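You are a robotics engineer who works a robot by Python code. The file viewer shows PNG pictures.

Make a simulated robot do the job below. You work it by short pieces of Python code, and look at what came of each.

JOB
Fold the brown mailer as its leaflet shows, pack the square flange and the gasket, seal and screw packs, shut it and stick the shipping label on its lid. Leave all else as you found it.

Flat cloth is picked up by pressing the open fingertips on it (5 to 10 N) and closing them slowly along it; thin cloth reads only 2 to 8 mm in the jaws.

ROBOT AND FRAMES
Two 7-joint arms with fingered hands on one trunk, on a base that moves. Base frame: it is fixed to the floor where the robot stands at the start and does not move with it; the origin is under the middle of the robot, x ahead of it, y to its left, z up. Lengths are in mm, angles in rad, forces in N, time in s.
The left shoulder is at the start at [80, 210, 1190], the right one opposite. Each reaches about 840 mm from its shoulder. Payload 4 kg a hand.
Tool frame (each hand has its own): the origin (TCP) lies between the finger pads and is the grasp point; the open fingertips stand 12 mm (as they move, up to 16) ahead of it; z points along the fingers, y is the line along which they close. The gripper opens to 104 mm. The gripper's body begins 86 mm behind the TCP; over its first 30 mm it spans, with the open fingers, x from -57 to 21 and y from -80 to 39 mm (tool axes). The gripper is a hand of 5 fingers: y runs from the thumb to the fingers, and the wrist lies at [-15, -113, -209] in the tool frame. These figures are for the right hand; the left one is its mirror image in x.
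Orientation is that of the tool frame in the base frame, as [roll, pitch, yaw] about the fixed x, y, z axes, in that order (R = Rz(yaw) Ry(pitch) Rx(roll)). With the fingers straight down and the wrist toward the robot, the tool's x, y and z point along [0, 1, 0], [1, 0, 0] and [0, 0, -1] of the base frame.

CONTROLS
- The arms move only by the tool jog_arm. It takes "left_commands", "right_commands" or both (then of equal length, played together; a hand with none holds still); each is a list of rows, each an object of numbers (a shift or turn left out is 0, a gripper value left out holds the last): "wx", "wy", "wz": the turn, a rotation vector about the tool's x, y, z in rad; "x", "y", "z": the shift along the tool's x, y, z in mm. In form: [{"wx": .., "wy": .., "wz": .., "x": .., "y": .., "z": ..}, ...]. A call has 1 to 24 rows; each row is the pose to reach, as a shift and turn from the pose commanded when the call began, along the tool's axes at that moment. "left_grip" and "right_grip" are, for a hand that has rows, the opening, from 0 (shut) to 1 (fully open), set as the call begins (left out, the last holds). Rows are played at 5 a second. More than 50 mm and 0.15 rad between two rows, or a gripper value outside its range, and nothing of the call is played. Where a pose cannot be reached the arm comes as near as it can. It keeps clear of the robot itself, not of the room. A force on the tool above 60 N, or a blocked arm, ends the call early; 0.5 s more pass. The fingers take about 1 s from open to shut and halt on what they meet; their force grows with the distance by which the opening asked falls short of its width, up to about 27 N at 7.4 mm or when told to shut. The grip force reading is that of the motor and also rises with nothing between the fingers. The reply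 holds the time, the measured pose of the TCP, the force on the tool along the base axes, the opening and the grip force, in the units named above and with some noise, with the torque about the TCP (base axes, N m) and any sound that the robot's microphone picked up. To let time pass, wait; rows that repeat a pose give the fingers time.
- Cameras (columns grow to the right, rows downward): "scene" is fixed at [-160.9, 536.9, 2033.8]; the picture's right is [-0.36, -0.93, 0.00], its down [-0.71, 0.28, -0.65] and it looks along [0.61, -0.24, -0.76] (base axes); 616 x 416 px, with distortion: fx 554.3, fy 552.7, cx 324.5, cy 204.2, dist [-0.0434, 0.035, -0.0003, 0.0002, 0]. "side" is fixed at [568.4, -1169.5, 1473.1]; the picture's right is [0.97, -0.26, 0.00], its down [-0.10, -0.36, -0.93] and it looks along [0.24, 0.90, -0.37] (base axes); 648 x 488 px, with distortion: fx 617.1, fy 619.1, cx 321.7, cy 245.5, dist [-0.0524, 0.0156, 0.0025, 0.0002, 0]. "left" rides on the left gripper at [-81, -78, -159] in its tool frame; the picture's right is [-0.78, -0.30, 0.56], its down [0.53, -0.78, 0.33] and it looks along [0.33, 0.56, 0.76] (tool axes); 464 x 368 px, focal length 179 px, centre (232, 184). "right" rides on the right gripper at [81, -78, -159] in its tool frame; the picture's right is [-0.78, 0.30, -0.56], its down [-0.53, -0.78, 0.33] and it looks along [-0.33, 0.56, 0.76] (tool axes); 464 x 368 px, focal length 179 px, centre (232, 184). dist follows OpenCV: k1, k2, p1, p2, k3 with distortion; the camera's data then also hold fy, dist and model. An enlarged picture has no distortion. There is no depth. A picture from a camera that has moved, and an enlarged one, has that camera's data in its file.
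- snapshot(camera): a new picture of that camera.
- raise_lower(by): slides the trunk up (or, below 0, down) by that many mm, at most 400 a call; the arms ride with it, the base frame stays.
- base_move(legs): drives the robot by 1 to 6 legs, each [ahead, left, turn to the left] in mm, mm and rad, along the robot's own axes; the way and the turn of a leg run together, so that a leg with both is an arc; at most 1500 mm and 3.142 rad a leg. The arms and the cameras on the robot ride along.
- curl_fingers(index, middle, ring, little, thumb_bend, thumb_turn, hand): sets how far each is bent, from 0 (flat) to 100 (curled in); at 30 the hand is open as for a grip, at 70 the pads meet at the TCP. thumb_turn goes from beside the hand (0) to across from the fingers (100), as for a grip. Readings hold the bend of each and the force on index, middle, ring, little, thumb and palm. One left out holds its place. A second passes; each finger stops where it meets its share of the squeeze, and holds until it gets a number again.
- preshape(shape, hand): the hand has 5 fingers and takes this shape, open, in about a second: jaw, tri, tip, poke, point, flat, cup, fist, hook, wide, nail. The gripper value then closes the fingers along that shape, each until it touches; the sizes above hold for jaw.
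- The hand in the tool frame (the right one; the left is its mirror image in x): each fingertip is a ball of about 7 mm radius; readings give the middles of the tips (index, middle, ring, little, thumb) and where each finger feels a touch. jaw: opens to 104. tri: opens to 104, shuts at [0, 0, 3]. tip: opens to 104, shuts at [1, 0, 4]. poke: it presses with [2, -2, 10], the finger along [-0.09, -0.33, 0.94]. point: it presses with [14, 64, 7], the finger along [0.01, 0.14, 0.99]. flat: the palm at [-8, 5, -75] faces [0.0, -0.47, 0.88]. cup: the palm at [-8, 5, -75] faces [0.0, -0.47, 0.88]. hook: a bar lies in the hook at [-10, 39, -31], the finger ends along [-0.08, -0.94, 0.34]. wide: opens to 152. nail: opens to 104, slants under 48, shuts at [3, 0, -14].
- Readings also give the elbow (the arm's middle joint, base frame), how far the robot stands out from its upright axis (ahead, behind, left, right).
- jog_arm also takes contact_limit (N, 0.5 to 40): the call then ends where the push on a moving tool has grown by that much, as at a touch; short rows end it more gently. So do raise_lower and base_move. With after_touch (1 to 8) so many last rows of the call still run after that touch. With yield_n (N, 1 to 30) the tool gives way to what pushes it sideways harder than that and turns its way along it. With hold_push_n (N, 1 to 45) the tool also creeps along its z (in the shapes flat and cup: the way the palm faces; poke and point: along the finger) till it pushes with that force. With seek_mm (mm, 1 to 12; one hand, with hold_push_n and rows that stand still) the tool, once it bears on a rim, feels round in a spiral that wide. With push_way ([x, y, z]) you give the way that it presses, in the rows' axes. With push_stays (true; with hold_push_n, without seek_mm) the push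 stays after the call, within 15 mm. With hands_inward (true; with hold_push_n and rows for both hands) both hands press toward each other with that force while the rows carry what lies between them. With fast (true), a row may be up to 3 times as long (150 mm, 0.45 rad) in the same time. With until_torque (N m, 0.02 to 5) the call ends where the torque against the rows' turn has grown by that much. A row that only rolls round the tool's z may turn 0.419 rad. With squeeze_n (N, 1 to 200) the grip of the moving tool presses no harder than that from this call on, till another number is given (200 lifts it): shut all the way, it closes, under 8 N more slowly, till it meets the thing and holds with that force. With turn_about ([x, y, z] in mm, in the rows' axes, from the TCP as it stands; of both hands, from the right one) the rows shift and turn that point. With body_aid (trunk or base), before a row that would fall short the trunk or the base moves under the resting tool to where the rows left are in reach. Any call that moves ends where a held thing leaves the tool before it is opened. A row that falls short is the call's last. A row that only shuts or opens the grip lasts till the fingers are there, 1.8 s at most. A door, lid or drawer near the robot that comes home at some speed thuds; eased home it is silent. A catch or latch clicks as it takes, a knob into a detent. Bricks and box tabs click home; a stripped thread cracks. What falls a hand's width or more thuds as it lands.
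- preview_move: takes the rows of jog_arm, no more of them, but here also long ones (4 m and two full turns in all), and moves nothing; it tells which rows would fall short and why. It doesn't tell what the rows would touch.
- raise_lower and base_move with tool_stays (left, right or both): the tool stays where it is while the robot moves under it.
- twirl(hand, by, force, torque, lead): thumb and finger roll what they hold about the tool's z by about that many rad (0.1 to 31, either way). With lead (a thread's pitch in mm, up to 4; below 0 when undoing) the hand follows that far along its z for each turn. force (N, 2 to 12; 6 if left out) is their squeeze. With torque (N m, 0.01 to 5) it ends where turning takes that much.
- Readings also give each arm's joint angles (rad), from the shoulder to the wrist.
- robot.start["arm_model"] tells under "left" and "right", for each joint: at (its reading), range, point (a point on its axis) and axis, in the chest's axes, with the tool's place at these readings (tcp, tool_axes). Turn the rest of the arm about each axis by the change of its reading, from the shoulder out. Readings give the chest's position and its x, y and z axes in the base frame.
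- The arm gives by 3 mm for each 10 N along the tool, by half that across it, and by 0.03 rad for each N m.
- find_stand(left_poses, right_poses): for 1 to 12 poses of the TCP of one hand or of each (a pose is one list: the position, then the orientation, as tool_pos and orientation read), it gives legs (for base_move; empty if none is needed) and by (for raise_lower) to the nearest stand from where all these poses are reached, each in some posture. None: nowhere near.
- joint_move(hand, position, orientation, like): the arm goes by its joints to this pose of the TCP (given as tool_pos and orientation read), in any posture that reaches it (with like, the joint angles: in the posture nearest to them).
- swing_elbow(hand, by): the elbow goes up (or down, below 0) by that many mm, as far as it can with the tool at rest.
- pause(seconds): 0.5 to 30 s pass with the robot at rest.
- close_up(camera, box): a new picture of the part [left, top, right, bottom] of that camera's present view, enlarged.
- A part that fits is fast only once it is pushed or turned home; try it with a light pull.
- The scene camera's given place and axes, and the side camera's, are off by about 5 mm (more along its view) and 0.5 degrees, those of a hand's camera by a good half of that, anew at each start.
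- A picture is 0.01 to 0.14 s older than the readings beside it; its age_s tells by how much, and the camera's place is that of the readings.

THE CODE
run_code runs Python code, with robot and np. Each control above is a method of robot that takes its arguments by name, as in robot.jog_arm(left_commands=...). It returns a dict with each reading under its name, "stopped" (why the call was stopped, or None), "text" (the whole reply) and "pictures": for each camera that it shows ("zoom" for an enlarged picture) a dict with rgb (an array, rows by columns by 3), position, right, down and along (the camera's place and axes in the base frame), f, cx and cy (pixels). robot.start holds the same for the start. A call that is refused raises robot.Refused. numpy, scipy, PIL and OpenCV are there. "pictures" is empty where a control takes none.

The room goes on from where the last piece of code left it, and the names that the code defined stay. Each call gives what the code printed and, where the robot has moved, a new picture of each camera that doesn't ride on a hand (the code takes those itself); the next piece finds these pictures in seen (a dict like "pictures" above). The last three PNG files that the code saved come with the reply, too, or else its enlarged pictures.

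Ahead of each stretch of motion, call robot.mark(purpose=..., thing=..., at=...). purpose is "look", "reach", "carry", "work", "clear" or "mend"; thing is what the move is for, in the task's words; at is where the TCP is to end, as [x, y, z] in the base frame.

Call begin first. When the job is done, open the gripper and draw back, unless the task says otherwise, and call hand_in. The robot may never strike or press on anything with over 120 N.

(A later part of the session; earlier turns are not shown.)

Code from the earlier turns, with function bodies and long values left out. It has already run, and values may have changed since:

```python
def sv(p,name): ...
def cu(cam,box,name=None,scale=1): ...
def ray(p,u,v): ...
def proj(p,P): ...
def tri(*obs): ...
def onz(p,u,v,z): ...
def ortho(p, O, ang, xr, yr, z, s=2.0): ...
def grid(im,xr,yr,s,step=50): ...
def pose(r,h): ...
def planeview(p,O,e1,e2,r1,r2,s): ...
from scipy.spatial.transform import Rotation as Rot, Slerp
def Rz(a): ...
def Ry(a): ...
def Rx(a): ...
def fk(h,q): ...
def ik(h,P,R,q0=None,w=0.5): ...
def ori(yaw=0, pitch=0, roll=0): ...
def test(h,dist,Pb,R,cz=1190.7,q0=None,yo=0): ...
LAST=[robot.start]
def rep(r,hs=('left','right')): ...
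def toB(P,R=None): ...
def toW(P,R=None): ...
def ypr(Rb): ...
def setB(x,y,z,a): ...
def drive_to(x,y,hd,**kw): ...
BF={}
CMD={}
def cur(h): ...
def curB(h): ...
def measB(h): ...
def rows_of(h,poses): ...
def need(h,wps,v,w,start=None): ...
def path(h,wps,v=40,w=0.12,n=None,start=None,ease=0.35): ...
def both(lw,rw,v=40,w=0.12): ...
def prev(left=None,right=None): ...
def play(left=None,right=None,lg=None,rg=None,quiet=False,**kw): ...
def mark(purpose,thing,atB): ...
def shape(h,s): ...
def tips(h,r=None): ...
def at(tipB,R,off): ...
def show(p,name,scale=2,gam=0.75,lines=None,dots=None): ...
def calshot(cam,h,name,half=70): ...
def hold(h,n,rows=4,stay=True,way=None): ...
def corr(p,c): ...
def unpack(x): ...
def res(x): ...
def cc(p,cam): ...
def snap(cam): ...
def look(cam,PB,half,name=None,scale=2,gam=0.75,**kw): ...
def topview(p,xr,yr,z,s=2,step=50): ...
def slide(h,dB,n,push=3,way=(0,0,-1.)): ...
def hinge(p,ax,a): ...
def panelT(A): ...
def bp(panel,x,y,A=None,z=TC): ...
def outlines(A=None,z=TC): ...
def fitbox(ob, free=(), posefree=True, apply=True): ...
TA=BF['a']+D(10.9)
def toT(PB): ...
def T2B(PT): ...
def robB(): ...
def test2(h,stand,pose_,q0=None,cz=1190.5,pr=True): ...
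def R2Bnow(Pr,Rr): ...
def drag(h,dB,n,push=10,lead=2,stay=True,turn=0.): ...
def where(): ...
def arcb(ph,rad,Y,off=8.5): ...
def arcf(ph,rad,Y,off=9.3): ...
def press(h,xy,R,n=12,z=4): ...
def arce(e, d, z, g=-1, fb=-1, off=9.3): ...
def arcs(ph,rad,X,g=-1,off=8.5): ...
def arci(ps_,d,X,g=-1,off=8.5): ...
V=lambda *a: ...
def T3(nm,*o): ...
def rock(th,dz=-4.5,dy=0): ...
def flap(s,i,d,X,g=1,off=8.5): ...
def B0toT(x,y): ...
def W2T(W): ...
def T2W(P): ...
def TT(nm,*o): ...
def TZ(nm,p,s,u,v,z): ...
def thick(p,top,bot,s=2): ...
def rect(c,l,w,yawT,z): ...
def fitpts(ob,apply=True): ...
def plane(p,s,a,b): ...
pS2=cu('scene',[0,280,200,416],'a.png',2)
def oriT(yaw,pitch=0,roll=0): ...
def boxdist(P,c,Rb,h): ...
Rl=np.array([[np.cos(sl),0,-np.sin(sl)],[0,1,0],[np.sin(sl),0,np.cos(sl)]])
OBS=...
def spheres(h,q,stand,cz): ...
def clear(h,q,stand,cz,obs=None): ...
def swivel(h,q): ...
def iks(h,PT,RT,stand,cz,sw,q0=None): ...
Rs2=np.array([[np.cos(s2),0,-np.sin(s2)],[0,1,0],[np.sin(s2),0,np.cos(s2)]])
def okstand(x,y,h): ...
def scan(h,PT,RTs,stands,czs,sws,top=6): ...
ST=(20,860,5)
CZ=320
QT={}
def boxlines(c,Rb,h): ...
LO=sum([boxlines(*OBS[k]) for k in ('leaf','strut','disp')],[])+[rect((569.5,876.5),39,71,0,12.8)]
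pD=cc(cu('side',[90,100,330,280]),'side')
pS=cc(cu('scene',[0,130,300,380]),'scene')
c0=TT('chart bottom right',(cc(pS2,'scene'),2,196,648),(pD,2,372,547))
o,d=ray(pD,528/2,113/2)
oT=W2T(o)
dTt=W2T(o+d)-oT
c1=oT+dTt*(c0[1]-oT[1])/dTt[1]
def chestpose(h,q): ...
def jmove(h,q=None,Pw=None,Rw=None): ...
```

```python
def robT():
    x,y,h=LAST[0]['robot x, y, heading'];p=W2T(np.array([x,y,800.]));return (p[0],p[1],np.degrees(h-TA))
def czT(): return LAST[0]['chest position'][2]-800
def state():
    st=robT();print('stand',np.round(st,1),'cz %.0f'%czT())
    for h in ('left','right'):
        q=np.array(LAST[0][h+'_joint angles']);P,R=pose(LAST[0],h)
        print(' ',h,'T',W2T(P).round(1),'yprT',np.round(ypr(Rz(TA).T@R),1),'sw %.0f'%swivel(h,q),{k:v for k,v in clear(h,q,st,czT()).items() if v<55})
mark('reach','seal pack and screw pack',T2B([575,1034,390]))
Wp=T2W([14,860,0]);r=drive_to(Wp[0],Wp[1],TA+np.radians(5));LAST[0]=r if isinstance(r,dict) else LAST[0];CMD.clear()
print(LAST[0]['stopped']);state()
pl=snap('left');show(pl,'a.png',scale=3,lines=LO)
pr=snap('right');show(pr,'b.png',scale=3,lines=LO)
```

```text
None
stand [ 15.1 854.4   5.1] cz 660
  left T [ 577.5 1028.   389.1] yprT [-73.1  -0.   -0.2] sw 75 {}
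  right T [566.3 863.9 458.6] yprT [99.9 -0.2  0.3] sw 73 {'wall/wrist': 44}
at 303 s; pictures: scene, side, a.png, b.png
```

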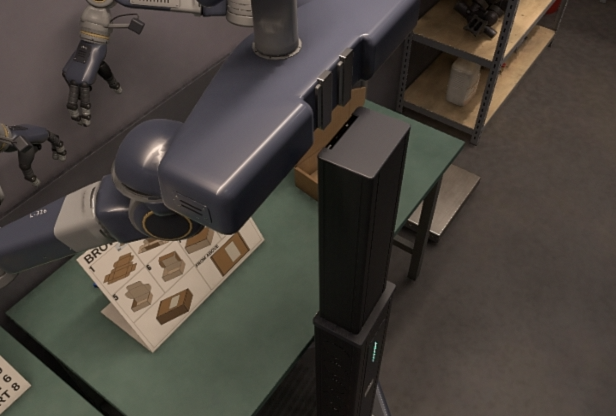

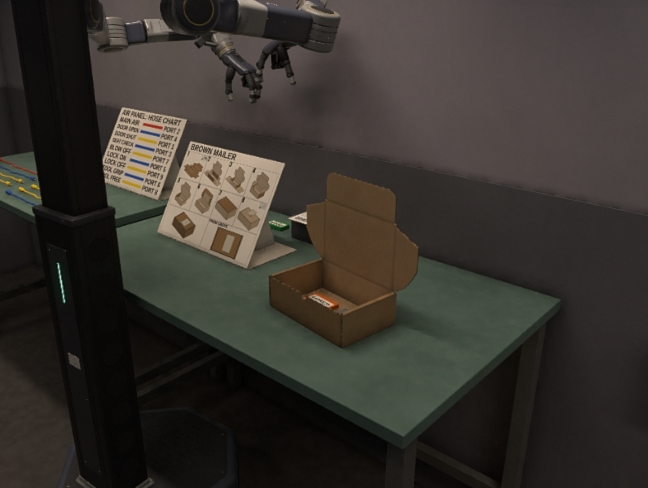

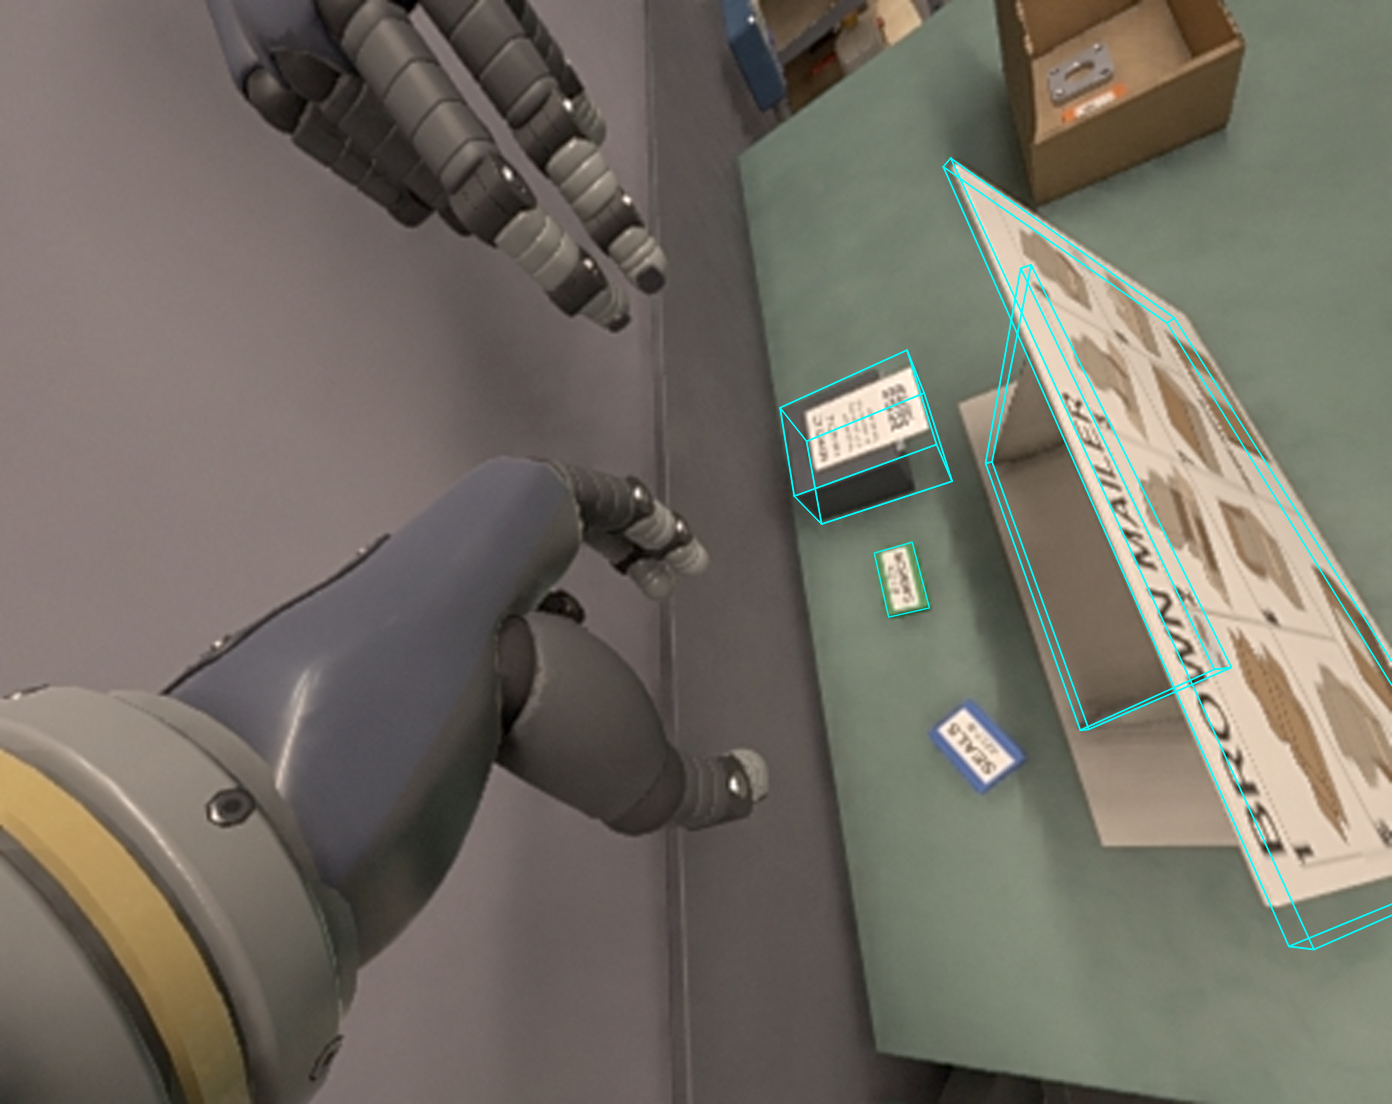

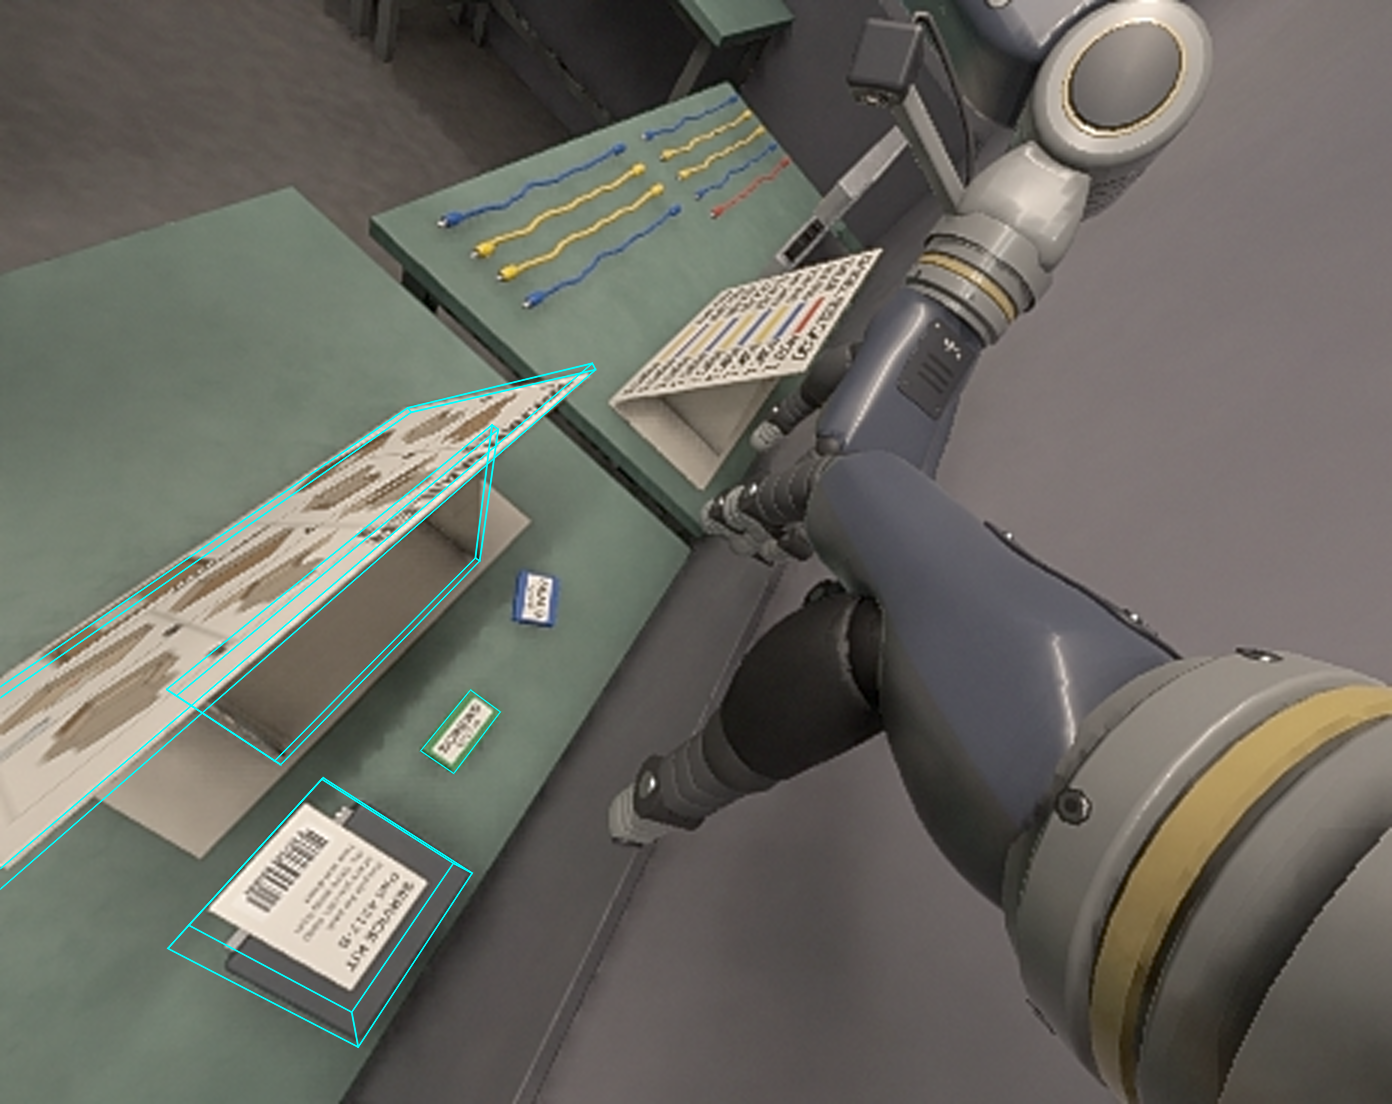

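```python
zl=cc(cu('left',[275,170,375,270]),'left');show(zl,'a.png',scale=2)
zr=cc(cu('right',[120,175,210,265]),'right');show(zr,'b.png',scale=2)
n1,o1=plane(pl,3,(652,100),(678,1050));n2,o2=plane(pr,3,(775,575),(523,1095))
for Y in (700,900,1100):
    ey=T2W([0,1,0])-T2W([0,0,0]);P0=T2W([0,Y,0])
    for na,oa in ((n1,o1),(n2,o2)):
        X=np.linalg.solve(np.array([na,plane(pS,2,(0,305),(430,0))[0],ey]),np.array([na@oa,plane(pS,2,(0,305),(430,0))[0]@np.array(pS['position']),ey@P0]));print(W2T(X).round(0),end=' ')
    print()
```

```text
[696. 700. 239.] [693. 700. 242.] 
[700. 900. 236.] [693. 900. 242.] 
[ 703. 1100.  233.] [ 693. 1100.  242.]
at 303 s; pictures: a.png, b.png
```

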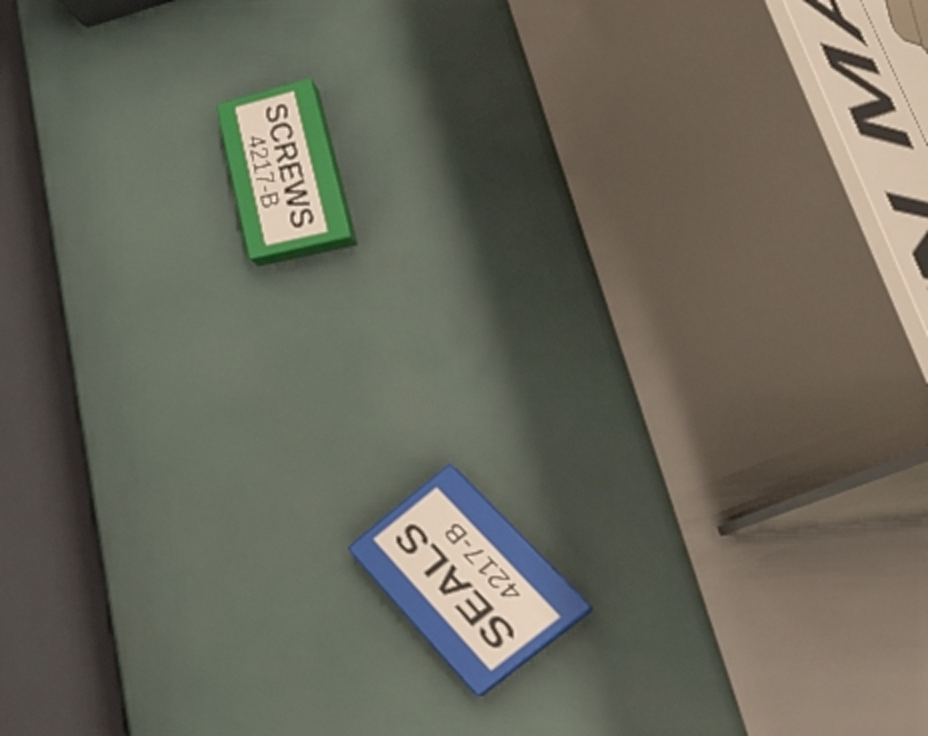

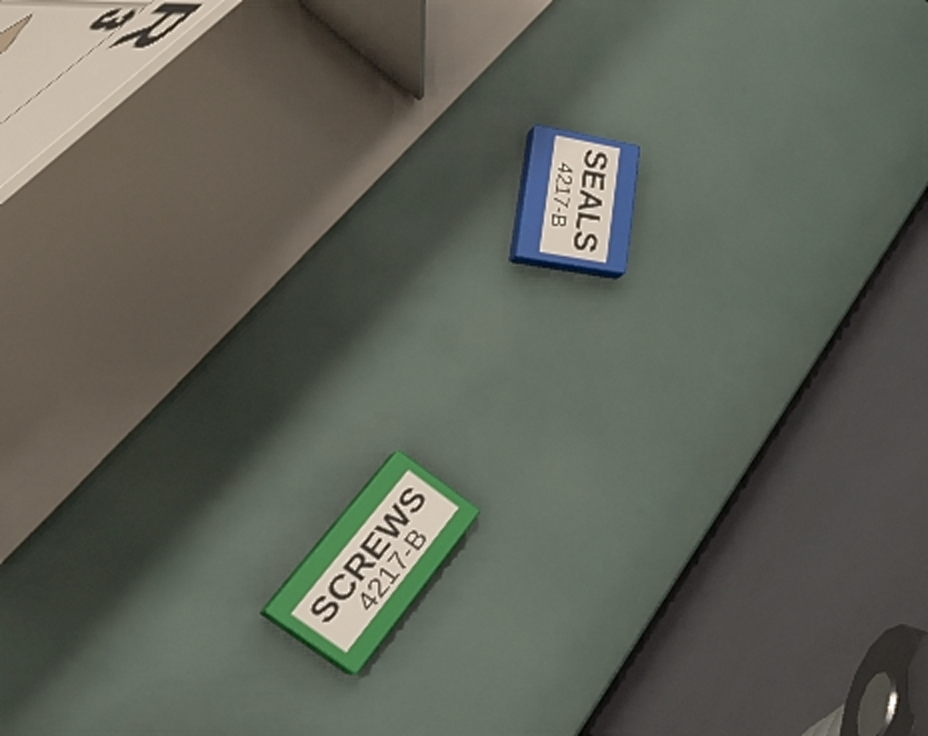

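```python
def quad(nm,p,s,uv,z):
    C=np.array([W2T(onz(p,u/s,v/s,800+z)) for u,v in uv]);c=C.mean(0)
    e=[C[(i+1)%4]-C[i] for i in range(4)]
    print(nm,c.round(1),[(round(np.linalg.norm(d),1),round(np.degrees(np.arctan2(d[1],d[0])),1)) for d in e]);return C
quad('seals L',zl,2,[(452,464),(592,607),(480,696),(348,548)],11)
quad('seals R',zr,2,[(510,259),(533,125),(640,146),(624,273)],11)
quad('screws L',zl,2,[(218,104),(313,79),(356,238),(252,259)],12.8)
quad('screws R',zr,2,[(262,611),(399,451),(479,511),(354,673)],12.8)
for a,b in zip([(452,464),(592,607),(480,696),(348,548)],[(510,259),(533,125),(640,146),(624,273)]): TT('s',(zl,2,*a),(zr,2,*b))
```

```text
seals L [ 542.3 1037.8   11. ] [(np.float64(59.0), np.float64(120.3)), (np.float64(47.3), np.float64(30.9)), (np.float64(59.8), np.float64(-59.1)), (np.float64(47.9), np.float64(-150.1))]
seals R [ 542.9 1037.9   11. ] [(np.float64(60.7), np.float64(119.1)), (np.float64(48.4), np.float64(31.1)), (np.float64(59.3), np.float64(-60.3)), (np.float64(49.1), np.float64(-147.4))]
screws L [568.4 876.5  12.8] [(np.float64(39.5), np.float64(178.6)), (np.float64(70.0), np.float64(90.3)), (np.float64(40.3), np.float64(-1.5)), (np.float64(69.9), np.float64(-90.3))]
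screws R [570.2 877.1  12.8] [(np.float64(69.7), np.float64(88.6)), (np.float64(38.6), np.float64(-0.5)), (np.float64(69.1), np.float64(-90.7)), (np.float64(39.6), np.float64(-179.6))]
s [537.1 999.8   7.5] [0.1, 0.1]
s [ 507.2 1051.3   11.3] [0.3, 0.3]
s [ 548.  1075.6   12.5] [0.8, 0.8]
s [ 578.  1024.3   12.5] [0.1, 0.1]
at 303 s; pictures: none, as the robot has not moved
```

```python
OBS['wall']=(V(743,900,300),np.eye(3),V(50,2000,1000))
OBS['leaf']=(V(359,905,132),Rl,V(153,213,3))
st=robT()
for cz in (500,450,410,380,350,320):
    print(cz,[(h,{k:v for k,v in clear(h,np.array(LAST[0][h+'_joint angles']),st,cz).items() if v<40}) for h in ('left','right')])
SE=V(542.6,1037.8,12);SC=V(569.3,876.8,12)
for h,PT,RT in (('left',SE,oriT(-73)),('right',SC,oriT(100))):
    q0=np.array(LAST[0][h+'_joint angles'])
    for sw in (75,60,45,30):
        q,e=iks(h,PT,RT,st,320,sw,q0=q0);print(h,sw,round(e,1),{k:v for k,v in clear(h,q,st,320).items() if v<40})
```

```text
500 [('left', {}), ('right', {'wall/wrist': 37})]
450 [('left', {}), ('right', {'wall/wrist': 37})]
410 [('left', {'leaf/cam': 25}), ('right', {'wall/wrist': 37})]
380 [('left', {'leaf/cam': 10}), ('right', {'wall/wrist': 37})]
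350 [('left', {'leaf/fore': 33, 'leaf/cam': 16}), ('right', {'wall/wrist': 37})]
320 [('left', {'leaf/fore': 30, 'leaf/cam': 30}), ('right', {'leaf/fore': 37, 'leaf/cam': 35, 'wall/wrist': 37})]
left 75 0.0 {'leaf/fore': 35, 'leaf/cam': 25, 'strut/cam': 30}
left 60 0.0 {'leaf/fore': 33, 'leaf/cam': 25, 'strut/cam': 30}
left 45 0.0 {'leaf/fore': 26, 'leaf/cam': 25, 'strut/cam': 30}
left 30 0.0 {'leaf/fore': 13, 'leaf/cam': 25, 'strut/cam': 30}
right 75 0.0 {'leaf/fore': 27, 'disp/hand': 29, 'wall/wrist': 29}
right 60 0.0 {'leaf/fore': 25, 'disp/hand': 29, 'wall/wrist': 29}
right 45 0.0 {'leaf/fore': 16, 'leaf/elbow': 31, 'disp/hand': 29, 'wall/wrist': 29}
right 30 0.0 {'leaf/upper': 13, 'leaf/fore': 0, 'leaf/elbow': 1, 'disp/hand': 29, 'wall/wrist': 29}
at 303 s; pictures: none, as the robot has not moved
```

```python
def TB(P,R): return (T2B(P),BF['R'].T@Rz(TA)@R)
mark('reach','seal pack',T2B([588,1036,50]))
r=play(left=path('left',[TB(V(588,1036,389),oriT(-82))],v=8,w=0.05),lg=0.76,squeeze_n=200);state()
for cz in (450,410,380,350,320):
    print(cz,[(h,{k:v for k,v in clear(h,np.array(LAST[0][h+'_joint angles']),robT(),cz).items() if v<40}) for h in ('left',)])
```

```text
t 304.4 stopped: None
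  left B [249.9 712.5 387.8] ypr [-73.7  -0.   -0.1] F [-0.3 -0.3  0.2] w 78.0 gf 0.1 ff [0.0, 0.0, 0.1, 0.0, 0.1, 0.0]
stand [ 15.1 854.4   5.1] cz 661
  left T [ 586.7 1036.2  387.8] yprT [-81.9  -0.   -0.1] sw 74 {'wall/wrist': 52, 'wall/hand': 44}
  right T [564.2 862.8 459.5] yprT [99.9  0.   0.3] sw 73 {'wall/wrist': 38}
450 [('left', {})]
410 [('left', {})]
380 [('left', {'leaf/cam': 29})]
350 [('left', {'leaf/cam': 34})]
320 [('left', {'leaf/fore': 39})]
at 304 s; pictures: scene, side
```

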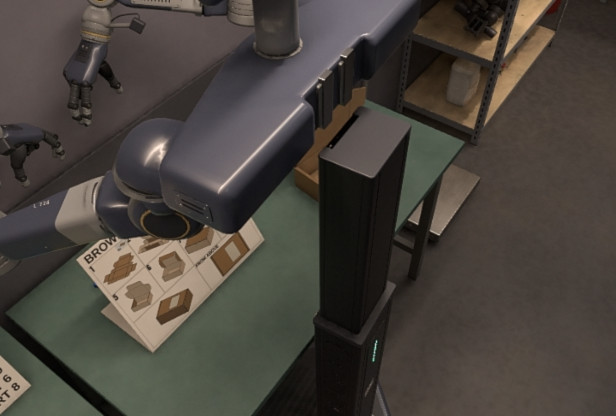

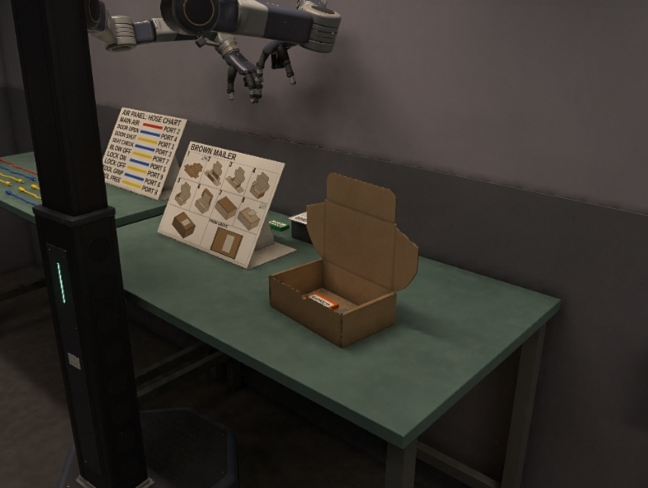

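```python
r=robot.raise_lower(by=-340);LAST[0]=r;CMD.clear();rep(r);state()
LP=[rect(SE,60,48,-59.5,11),rect(SC,70,39.5,89.5,12.8)]
pl=snap('left');show(pl,'a.png',scale=3,lines=LP)
pr=snap('right');show(pr,'b.png',scale=3,lines=LP)
pD=cc(cu('side',[130,60,370,280]),'side');show(pD,'c.png')
```

```text
t 309.0 stopped: None
  left B [250.2 711.8  51. ] ypr [-73.7   0.   -0.1] F [ 0.2  0.4 -0.5] w 78.0 gf 0.1 ff [0.0, 0.0, 0.1, 0.0, 0.1, 0.1]
  right B [252.7 538.2 120.8] ypr [108.1  -0.1   0.3] F [ 0.1  0.5 -0.1] w 102.0 gf 0.1 ff [0.1, 0.0, 0.1, 0.1, 0.1, 0.0]
stand [ 15.1 854.4   5.1] cz 320
  left T [ 586.9 1035.5   51. ] yprT [-81.9   0.   -0.1] sw 74 {'leaf/fore': 40, 'leaf/cam': 48, 'wall/wrist': 52, 'wall/hand': 43}
  right T [564.6 863.3 120.8] yprT [99.9 -0.1  0.3] sw 73 {'leaf/fore': 38, 'leaf/cam': 36, 'wall/wrist': 36, 'wall/fore': 54}
at 309 s; pictures: scene, side, a.png, b.png, c.png
```

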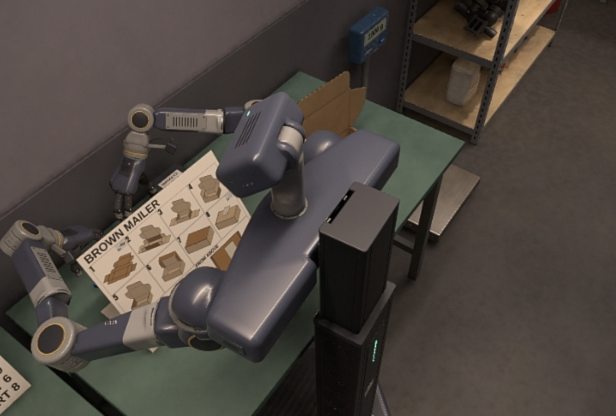

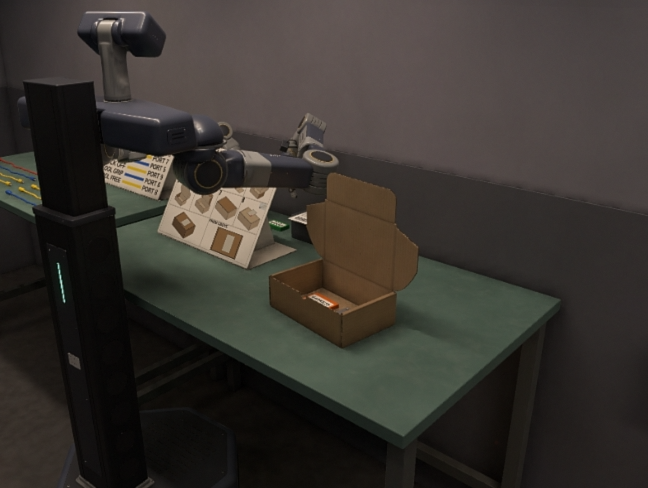

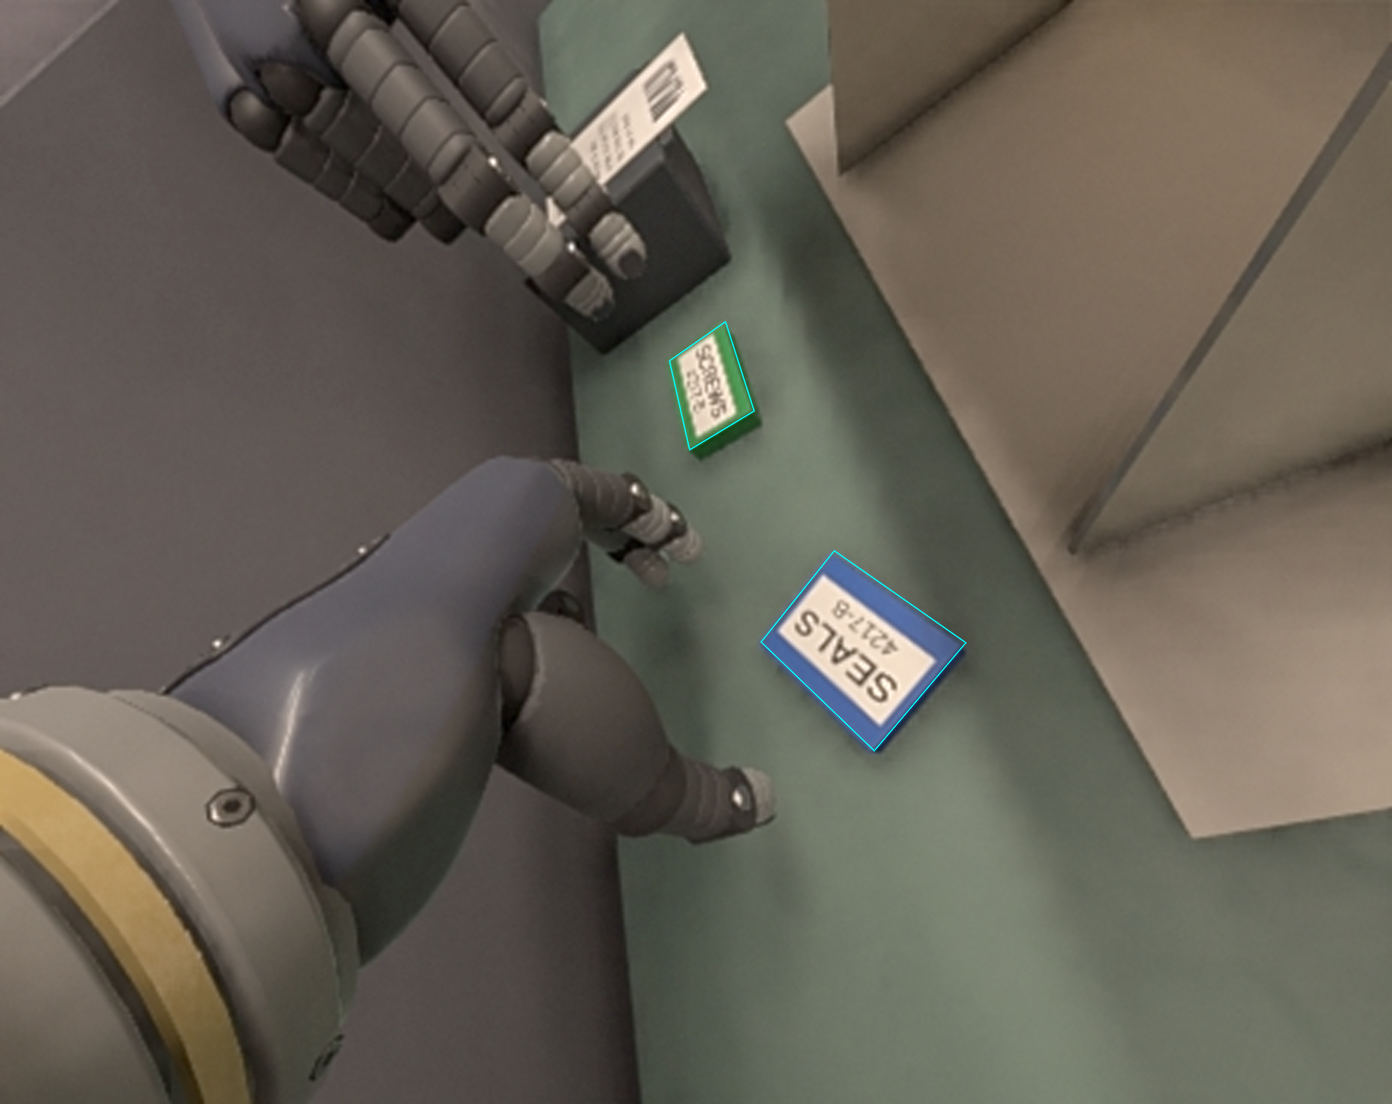

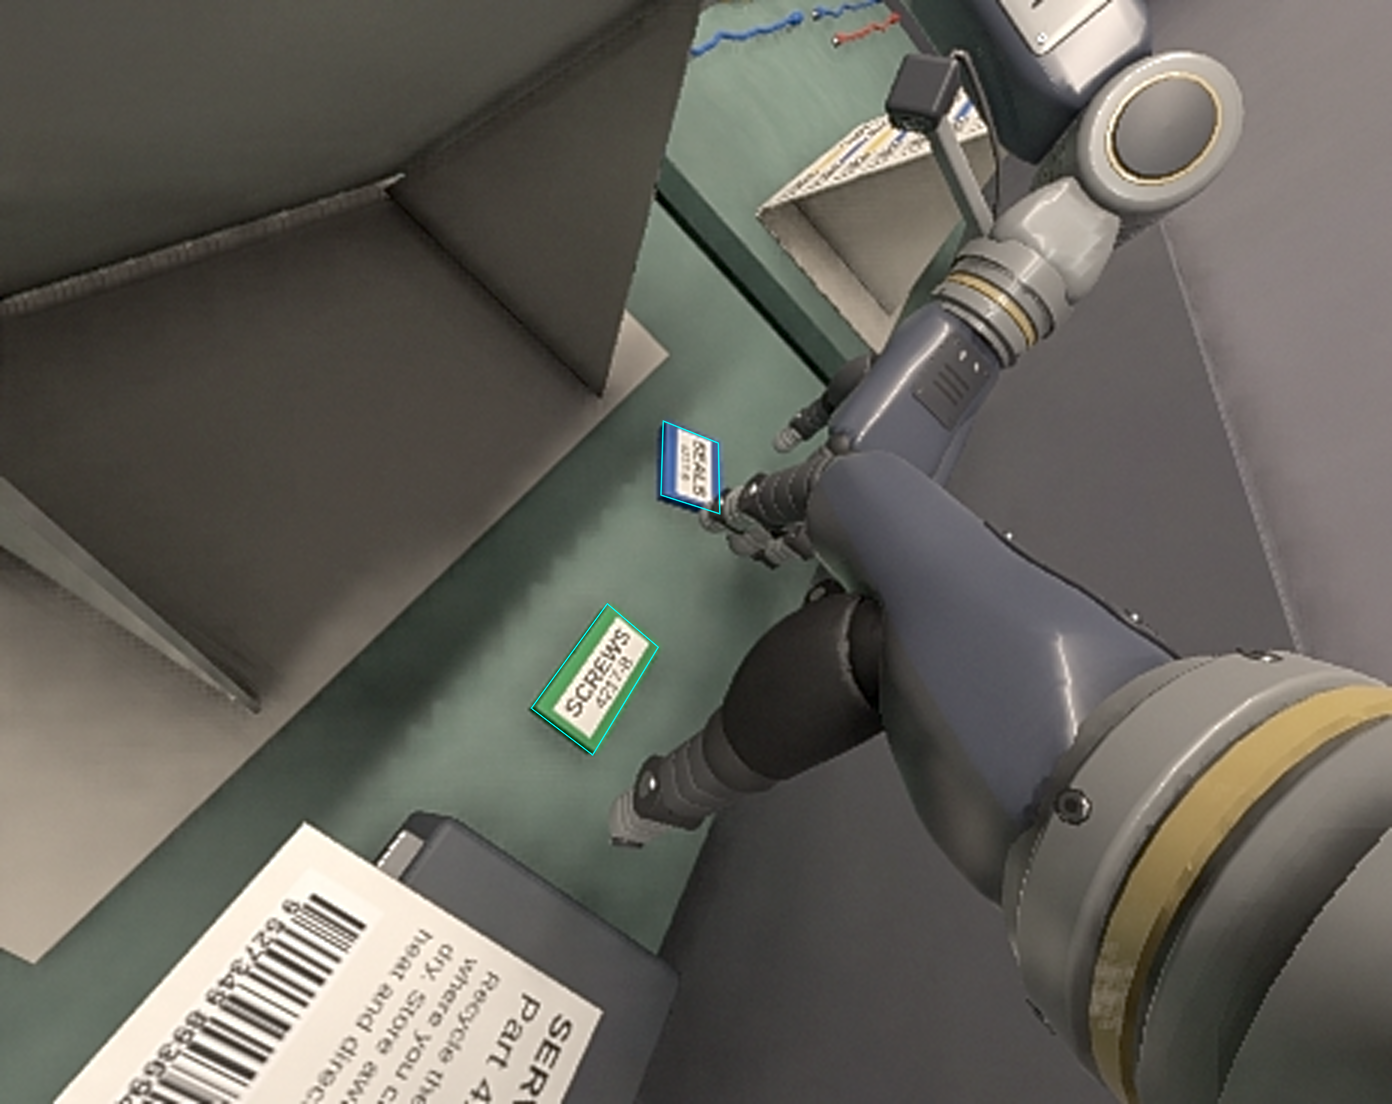

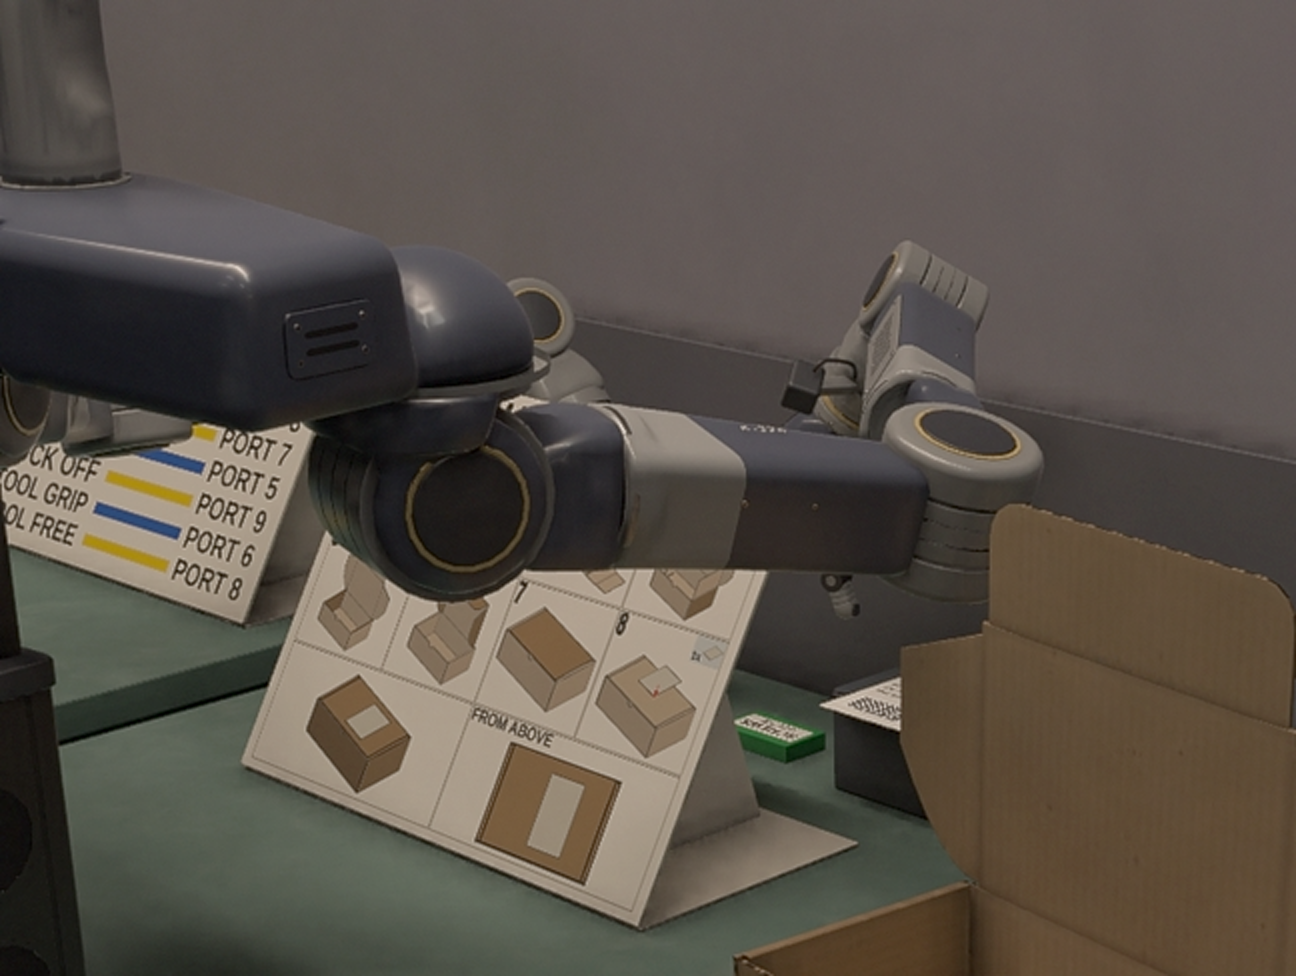

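```python
RBT=Rz(BF['a']-TA)
OBS['lid']=(toT([80,0,190]),RBT,V(3,115,116));OBS['wings']=(toT([80,0,155]),RBT,V(3,183,75))
del OBS['strut']
o,d=ray(pr,690/3,30/3);oT=W2T(o);dd=W2T(o+d)-oT;print('gusset edge',oT+dd*(1030-oT[1])/dd[1],W2T(onz(pr,602/3,396/3,802)),W2T(onz(pl,1073/3,552/3,802)))
OBS['gusL']=(V(437,1030,115),Rs2,V(118,3,3));OBS['gusR']=(V(437,778,115),Rs2,V(118,3,3))
state();print(W2T(np.array(LAST[0]['right_elbow'])))
st=robT()
for h,P1,y1 in (('left',SE,-73),('right',SC,100)):
    P0=W2T(pose(LAST[0],h)[0]);y0=ypr(Rz(TA).T@pose(LAST[0],h)[1])[0];q=np.array(LAST[0][h+'_joint angles'])
    for P,y in ((np.r_[P1[:2],32],y1),(P1,y1)):
        for sw in (73,55):
            q,e=iks(h,P,oriT(y),st,czT(),sw,q0=q);print(h,P,sw,{k:v for k,v in clear(h,q,st,czT()).items() if v<40})
```

```text
gusset edge [ 410.51 1030.    190.59] [ 465.44 1036.51    2.  ] [ 464.83 1032.78    2.  ]
stand [ 15.1 854.4   5.1] cz 320
  left T [ 586.9 1035.5   51. ] yprT [-81.9   0.   -0.1] sw 74 {'leaf/fore': 40, 'leaf/cam': 48, 'wall/wrist': 52, 'wall/hand': 43}
  right T [564.6 863.3 120.8] yprT [99.9 -0.1  0.3] sw 73 {'leaf/fore': 38, 'leaf/cam': 36, 'wall/wrist': 36, 'wall/fore': 54, 'lid/upper': 41, 'lid/fore': 49, 'lid/elbow': 29, 'wings/upper': 8, 'wings/fore': 22, 'wings/elbow': 2}
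[389.67 544.3  276.4 ]
left [ 542.6 1037.8   32. ] 73 {'leaf/wrist': 37, 'leaf/fore': 32, 'leaf/cam': 15, 'gusL/cam': 32}
left [ 542.6 1037.8   32. ] 55 {'leaf/wrist': 37, 'leaf/fore': 29, 'leaf/cam': 15, 'gusL/cam': 32}
left [ 542.6 1037.8   12. ] 73 {'leaf/fore': 35, 'leaf/cam': 25, 'gusL/cam': 31}
left [ 542.6 1037.8   12. ] 55 {'leaf/fore': 31, 'leaf/cam': 25, 'gusL/cam': 31}
right [569.3 876.8  32. ] 73 {'leaf/fore': 23, 'disp/hand': 29, 'wall/wrist': 29, 'wings/upper': -8, 'wings/fore': 5, 'wings/elbow': -14}
right [569.3 876.8  32. ] 55 {'leaf/fore': 21, 'disp/hand': 29, 'wall/wrist': 29, 'wings/upper': 2, 'wings/fore': 10, 'wings/elbow': -9}
right [569.3 876.8  12. ] 73 {'leaf/fore': 27, 'disp/hand': 29, 'wall/wrist': 29, 'wings/upper': -9, 'wings/fore': 4, 'wings/elbow': -15}
right [569.3 876.8  12. ] 55 {'leaf/fore': 22, 'disp/hand': 29, 'wall/wrist': 29, 'wings/upper': 2, 'wings/fore': 10, 'wings/elbow': -9}
at 309 s; pictures: none, as the robot has not moved
```

```python
del OBS['wings']
OBS['wing1']=(toT([80,147,140]),RBT,V(3,35,62));OBS['wing2']=(toT([80,130,150]),RBT,V(3,17,70))
h='right';q=np.array(LAST[0][h+'_joint angles']);print('now',{k:v for k,v in clear(h,q,st,czT()).items() if v<50})
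for z in (121,60,12):
  for sw in (73,85,95,105,115):
    q,e=iks(h,np.r_[SC[:2],z],oriT(100),st,czT(),sw,q0=q);n,C,rr=spheres(h,q,st,czT());print(z,sw,round(e,1),C[6].round(0),q.round(2),{k:v for k,v in clear(h,q,st,czT()).items() if v<45})
```

```text
now {'leaf/fore': 38, 'leaf/cam': 36, 'wall/wrist': 36, 'lid/upper': 41, 'lid/fore': 49, 'lid/elbow': 29, 'wing1/upper': 35, 'wing1/fore': 45, 'wing1/elbow': 25, 'wing2/upper': 36, 'wing2/fore': 44, 'wing2/elbow': 24}
121 73 0.0 [394. 559. 278.] [ 0.34  1.44 -1.3   1.01  1.87 -1.39 -1.03] {'leaf/fore': 31, 'leaf/cam': 43, 'wall/wrist': 29, 'wing1/upper': 40, 'wing1/elbow': 30, 'wing2/elbow': 35}
121 85 0.0 [395. 553. 311.] [ 0.36  1.54 -1.49  1.01  2.06 -1.3  -1.07] {'leaf/cam': 43, 'wall/wrist': 29, 'lid/elbow': 40}
121 95 0.0 [394. 552. 339.] [ 0.36  1.63 -1.64  1.01  2.23 -1.23 -1.12] {'leaf/cam': 43, 'wall/wrist': 29}
121 105 0.0 [393. 557. 367.] [ 0.35  1.71 -1.79  1.01  2.41 -1.16 -1.18] {'leaf/cam': 43, 'wall/wrist': 29}
121 115 0.0 [390. 566. 394.] [ 0.32  1.79 -1.95  1.01  2.59 -1.11 -1.26] {'leaf/cam': 43, 'wall/wrist': 29}
60 73 0.0 [388. 559. 248.] [ 0.34  1.34 -1.36  0.99  1.83 -1.3  -1.11] {'leaf/fore': 20, 'disp/hand': 39, 'wall/wrist': 29, 'lid/elbow': 42, 'wing1/upper': 17, 'wing1/fore': 25, 'wing1/elbow': 5, 'wing2/upper': 30, 'wing2/fore': 38, 'wing2/elbow': 18}
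60 85 0.0 [393. 554. 281.] [ 0.36  1.44 -1.54  0.99  2.03 -1.21 -1.14] {'leaf/fore': 25, 'disp/hand': 39, 'wall/wrist': 29, 'lid/elbow': 40, 'wing1/upper': 40, 'wing1/elbow': 31, 'wing2/elbow': 34}
60 95 0.0 [395. 555. 309.] [ 0.35  1.52 -1.7   0.99  2.2  -1.14 -1.19] {'leaf/fore': 30, 'disp/hand': 39, 'wall/wrist': 29, 'lid/elbow': 42}
60 105 0.0 [397. 560. 336.] [ 0.34  1.6  -1.85  0.99  2.38 -1.08 -1.25] {'leaf/fore': 36, 'disp/hand': 39, 'wall/wrist': 29}
60 115 0.0 [397. 570. 362.] [ 0.31  1.68 -2.01  0.99  2.57 -1.03 -1.32] {'leaf/fore': 43, 'disp/hand': 39, 'wall/wrist': 29}
12 73 0.0 [383. 564. 226.] [ 0.33  1.26 -1.39  0.95  1.81 -1.24 -1.18] {'leaf/fore': 27, 'disp/hand': 29, 'wall/wrist': 29, 'lid/elbow': 44, 'wing1/upper': 2, 'wing1/fore': 10, 'wing1/elbow': -9, 'wing2/upper': 26, 'wing2/fore': 34, 'wing2/elbow': 14}
12 85 0.0 [390. 559. 258.] [ 0.34  1.36 -1.58  0.95  2.01 -1.15 -1.21] {'leaf/fore': 25, 'disp/hand': 29, 'wall/wrist': 29, 'lid/elbow': 43, 'wing1/upper': 24, 'wing1/fore': 33, 'wing1/elbow': 13, 'wing2/upper': 35, 'wing2/fore': 43, 'wing2/elbow': 23}
12 95 0.0 [395. 560. 284.] [ 0.33  1.44 -1.74  0.95  2.18 -1.08 -1.25] {'leaf/fore': 23, 'disp/hand': 29, 'wall/wrist': 29, 'wing1/elbow': 37, 'wing2/elbow': 41}
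12 105 0.0 [399. 566. 310.] [ 0.32  1.51 -1.89  0.95  2.37 -1.02 -1.31] {'leaf/fore': 22, 'disp/hand': 29, 'wall/wrist': 29}
12 115 0.0 [402. 576. 335.] [ 0.28  1.59 -2.05  0.95  2.56 -0.97 -1.39] {'leaf/fore': 24, 'disp/hand': 29, 'wall/wrist': 29}
at 309 s; pictures: none, as the robot has not moved
```

```python
mark('reach','seal pack',T2B(SE))
G=SE+V(-0.5,0,0)
lp=path('left',[TB(V(568,1037,31),oriT(-81)),TB(V(G[0]+3,G[1],27),oriT(-76)),TB(V(G[0],G[1],18),oriT(-74,0.5))],v=11,w=0.05)
print(len(lp));prev(left=lp)
r=play(left=lp,lg=0.82);state()
pl=snap('left');show(pl,'a.png',scale=3,lines=LP)
pr=snap('right');show(pr,'b.png',scale=3,lines=LP)
```

```text
7
preview: every row is in reach
left fingertips at the last pose, as now bent (base frame): [[830.0, 735.0, 813.0], [842.0, 749.0, 813.0], [812.0, 796.0, 872.0], [817.0, 805.0, 878.0], [766.0, 803.0, 813.0]]
t 311.6 stopped: None
  left B [206.  706.4  15.9] ypr [-66.1   0.5   0.1] F [-1.3 -0.   0.5] w 83.6 gf 0.1 ff [0.0, 0.1, 0.1, 0.0, 0.0, 0.0]
stand [ 15.1 854.4   5.1] cz 319
  left T [ 542.3 1036.5   15.9] yprT [-74.3   0.5   0.1] sw 74 {'leaf/wrist': 39, 'leaf/fore': 36, 'leaf/cam': 19, 'gusL/cam': 34}
  right T [565.2 862.  118.4] yprT [99.9 -0.1  0.3] sw 73 {'leaf/fore': 37, 'leaf/cam': 36, 'wall/wrist': 36, 'wall/fore': 54, 'lid/upper': 41, 'lid/fore': 50, 'lid/elbow': 30, 'wing1/upper': 34, 'wing1/fore': 44, 'wing1/elbow': 24, 'wing2/upper': 36, 'wing2/fore': 44, 'wing2/elbow': 24}
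at 312 s; pictures: scene, side, a.png, b.png
```

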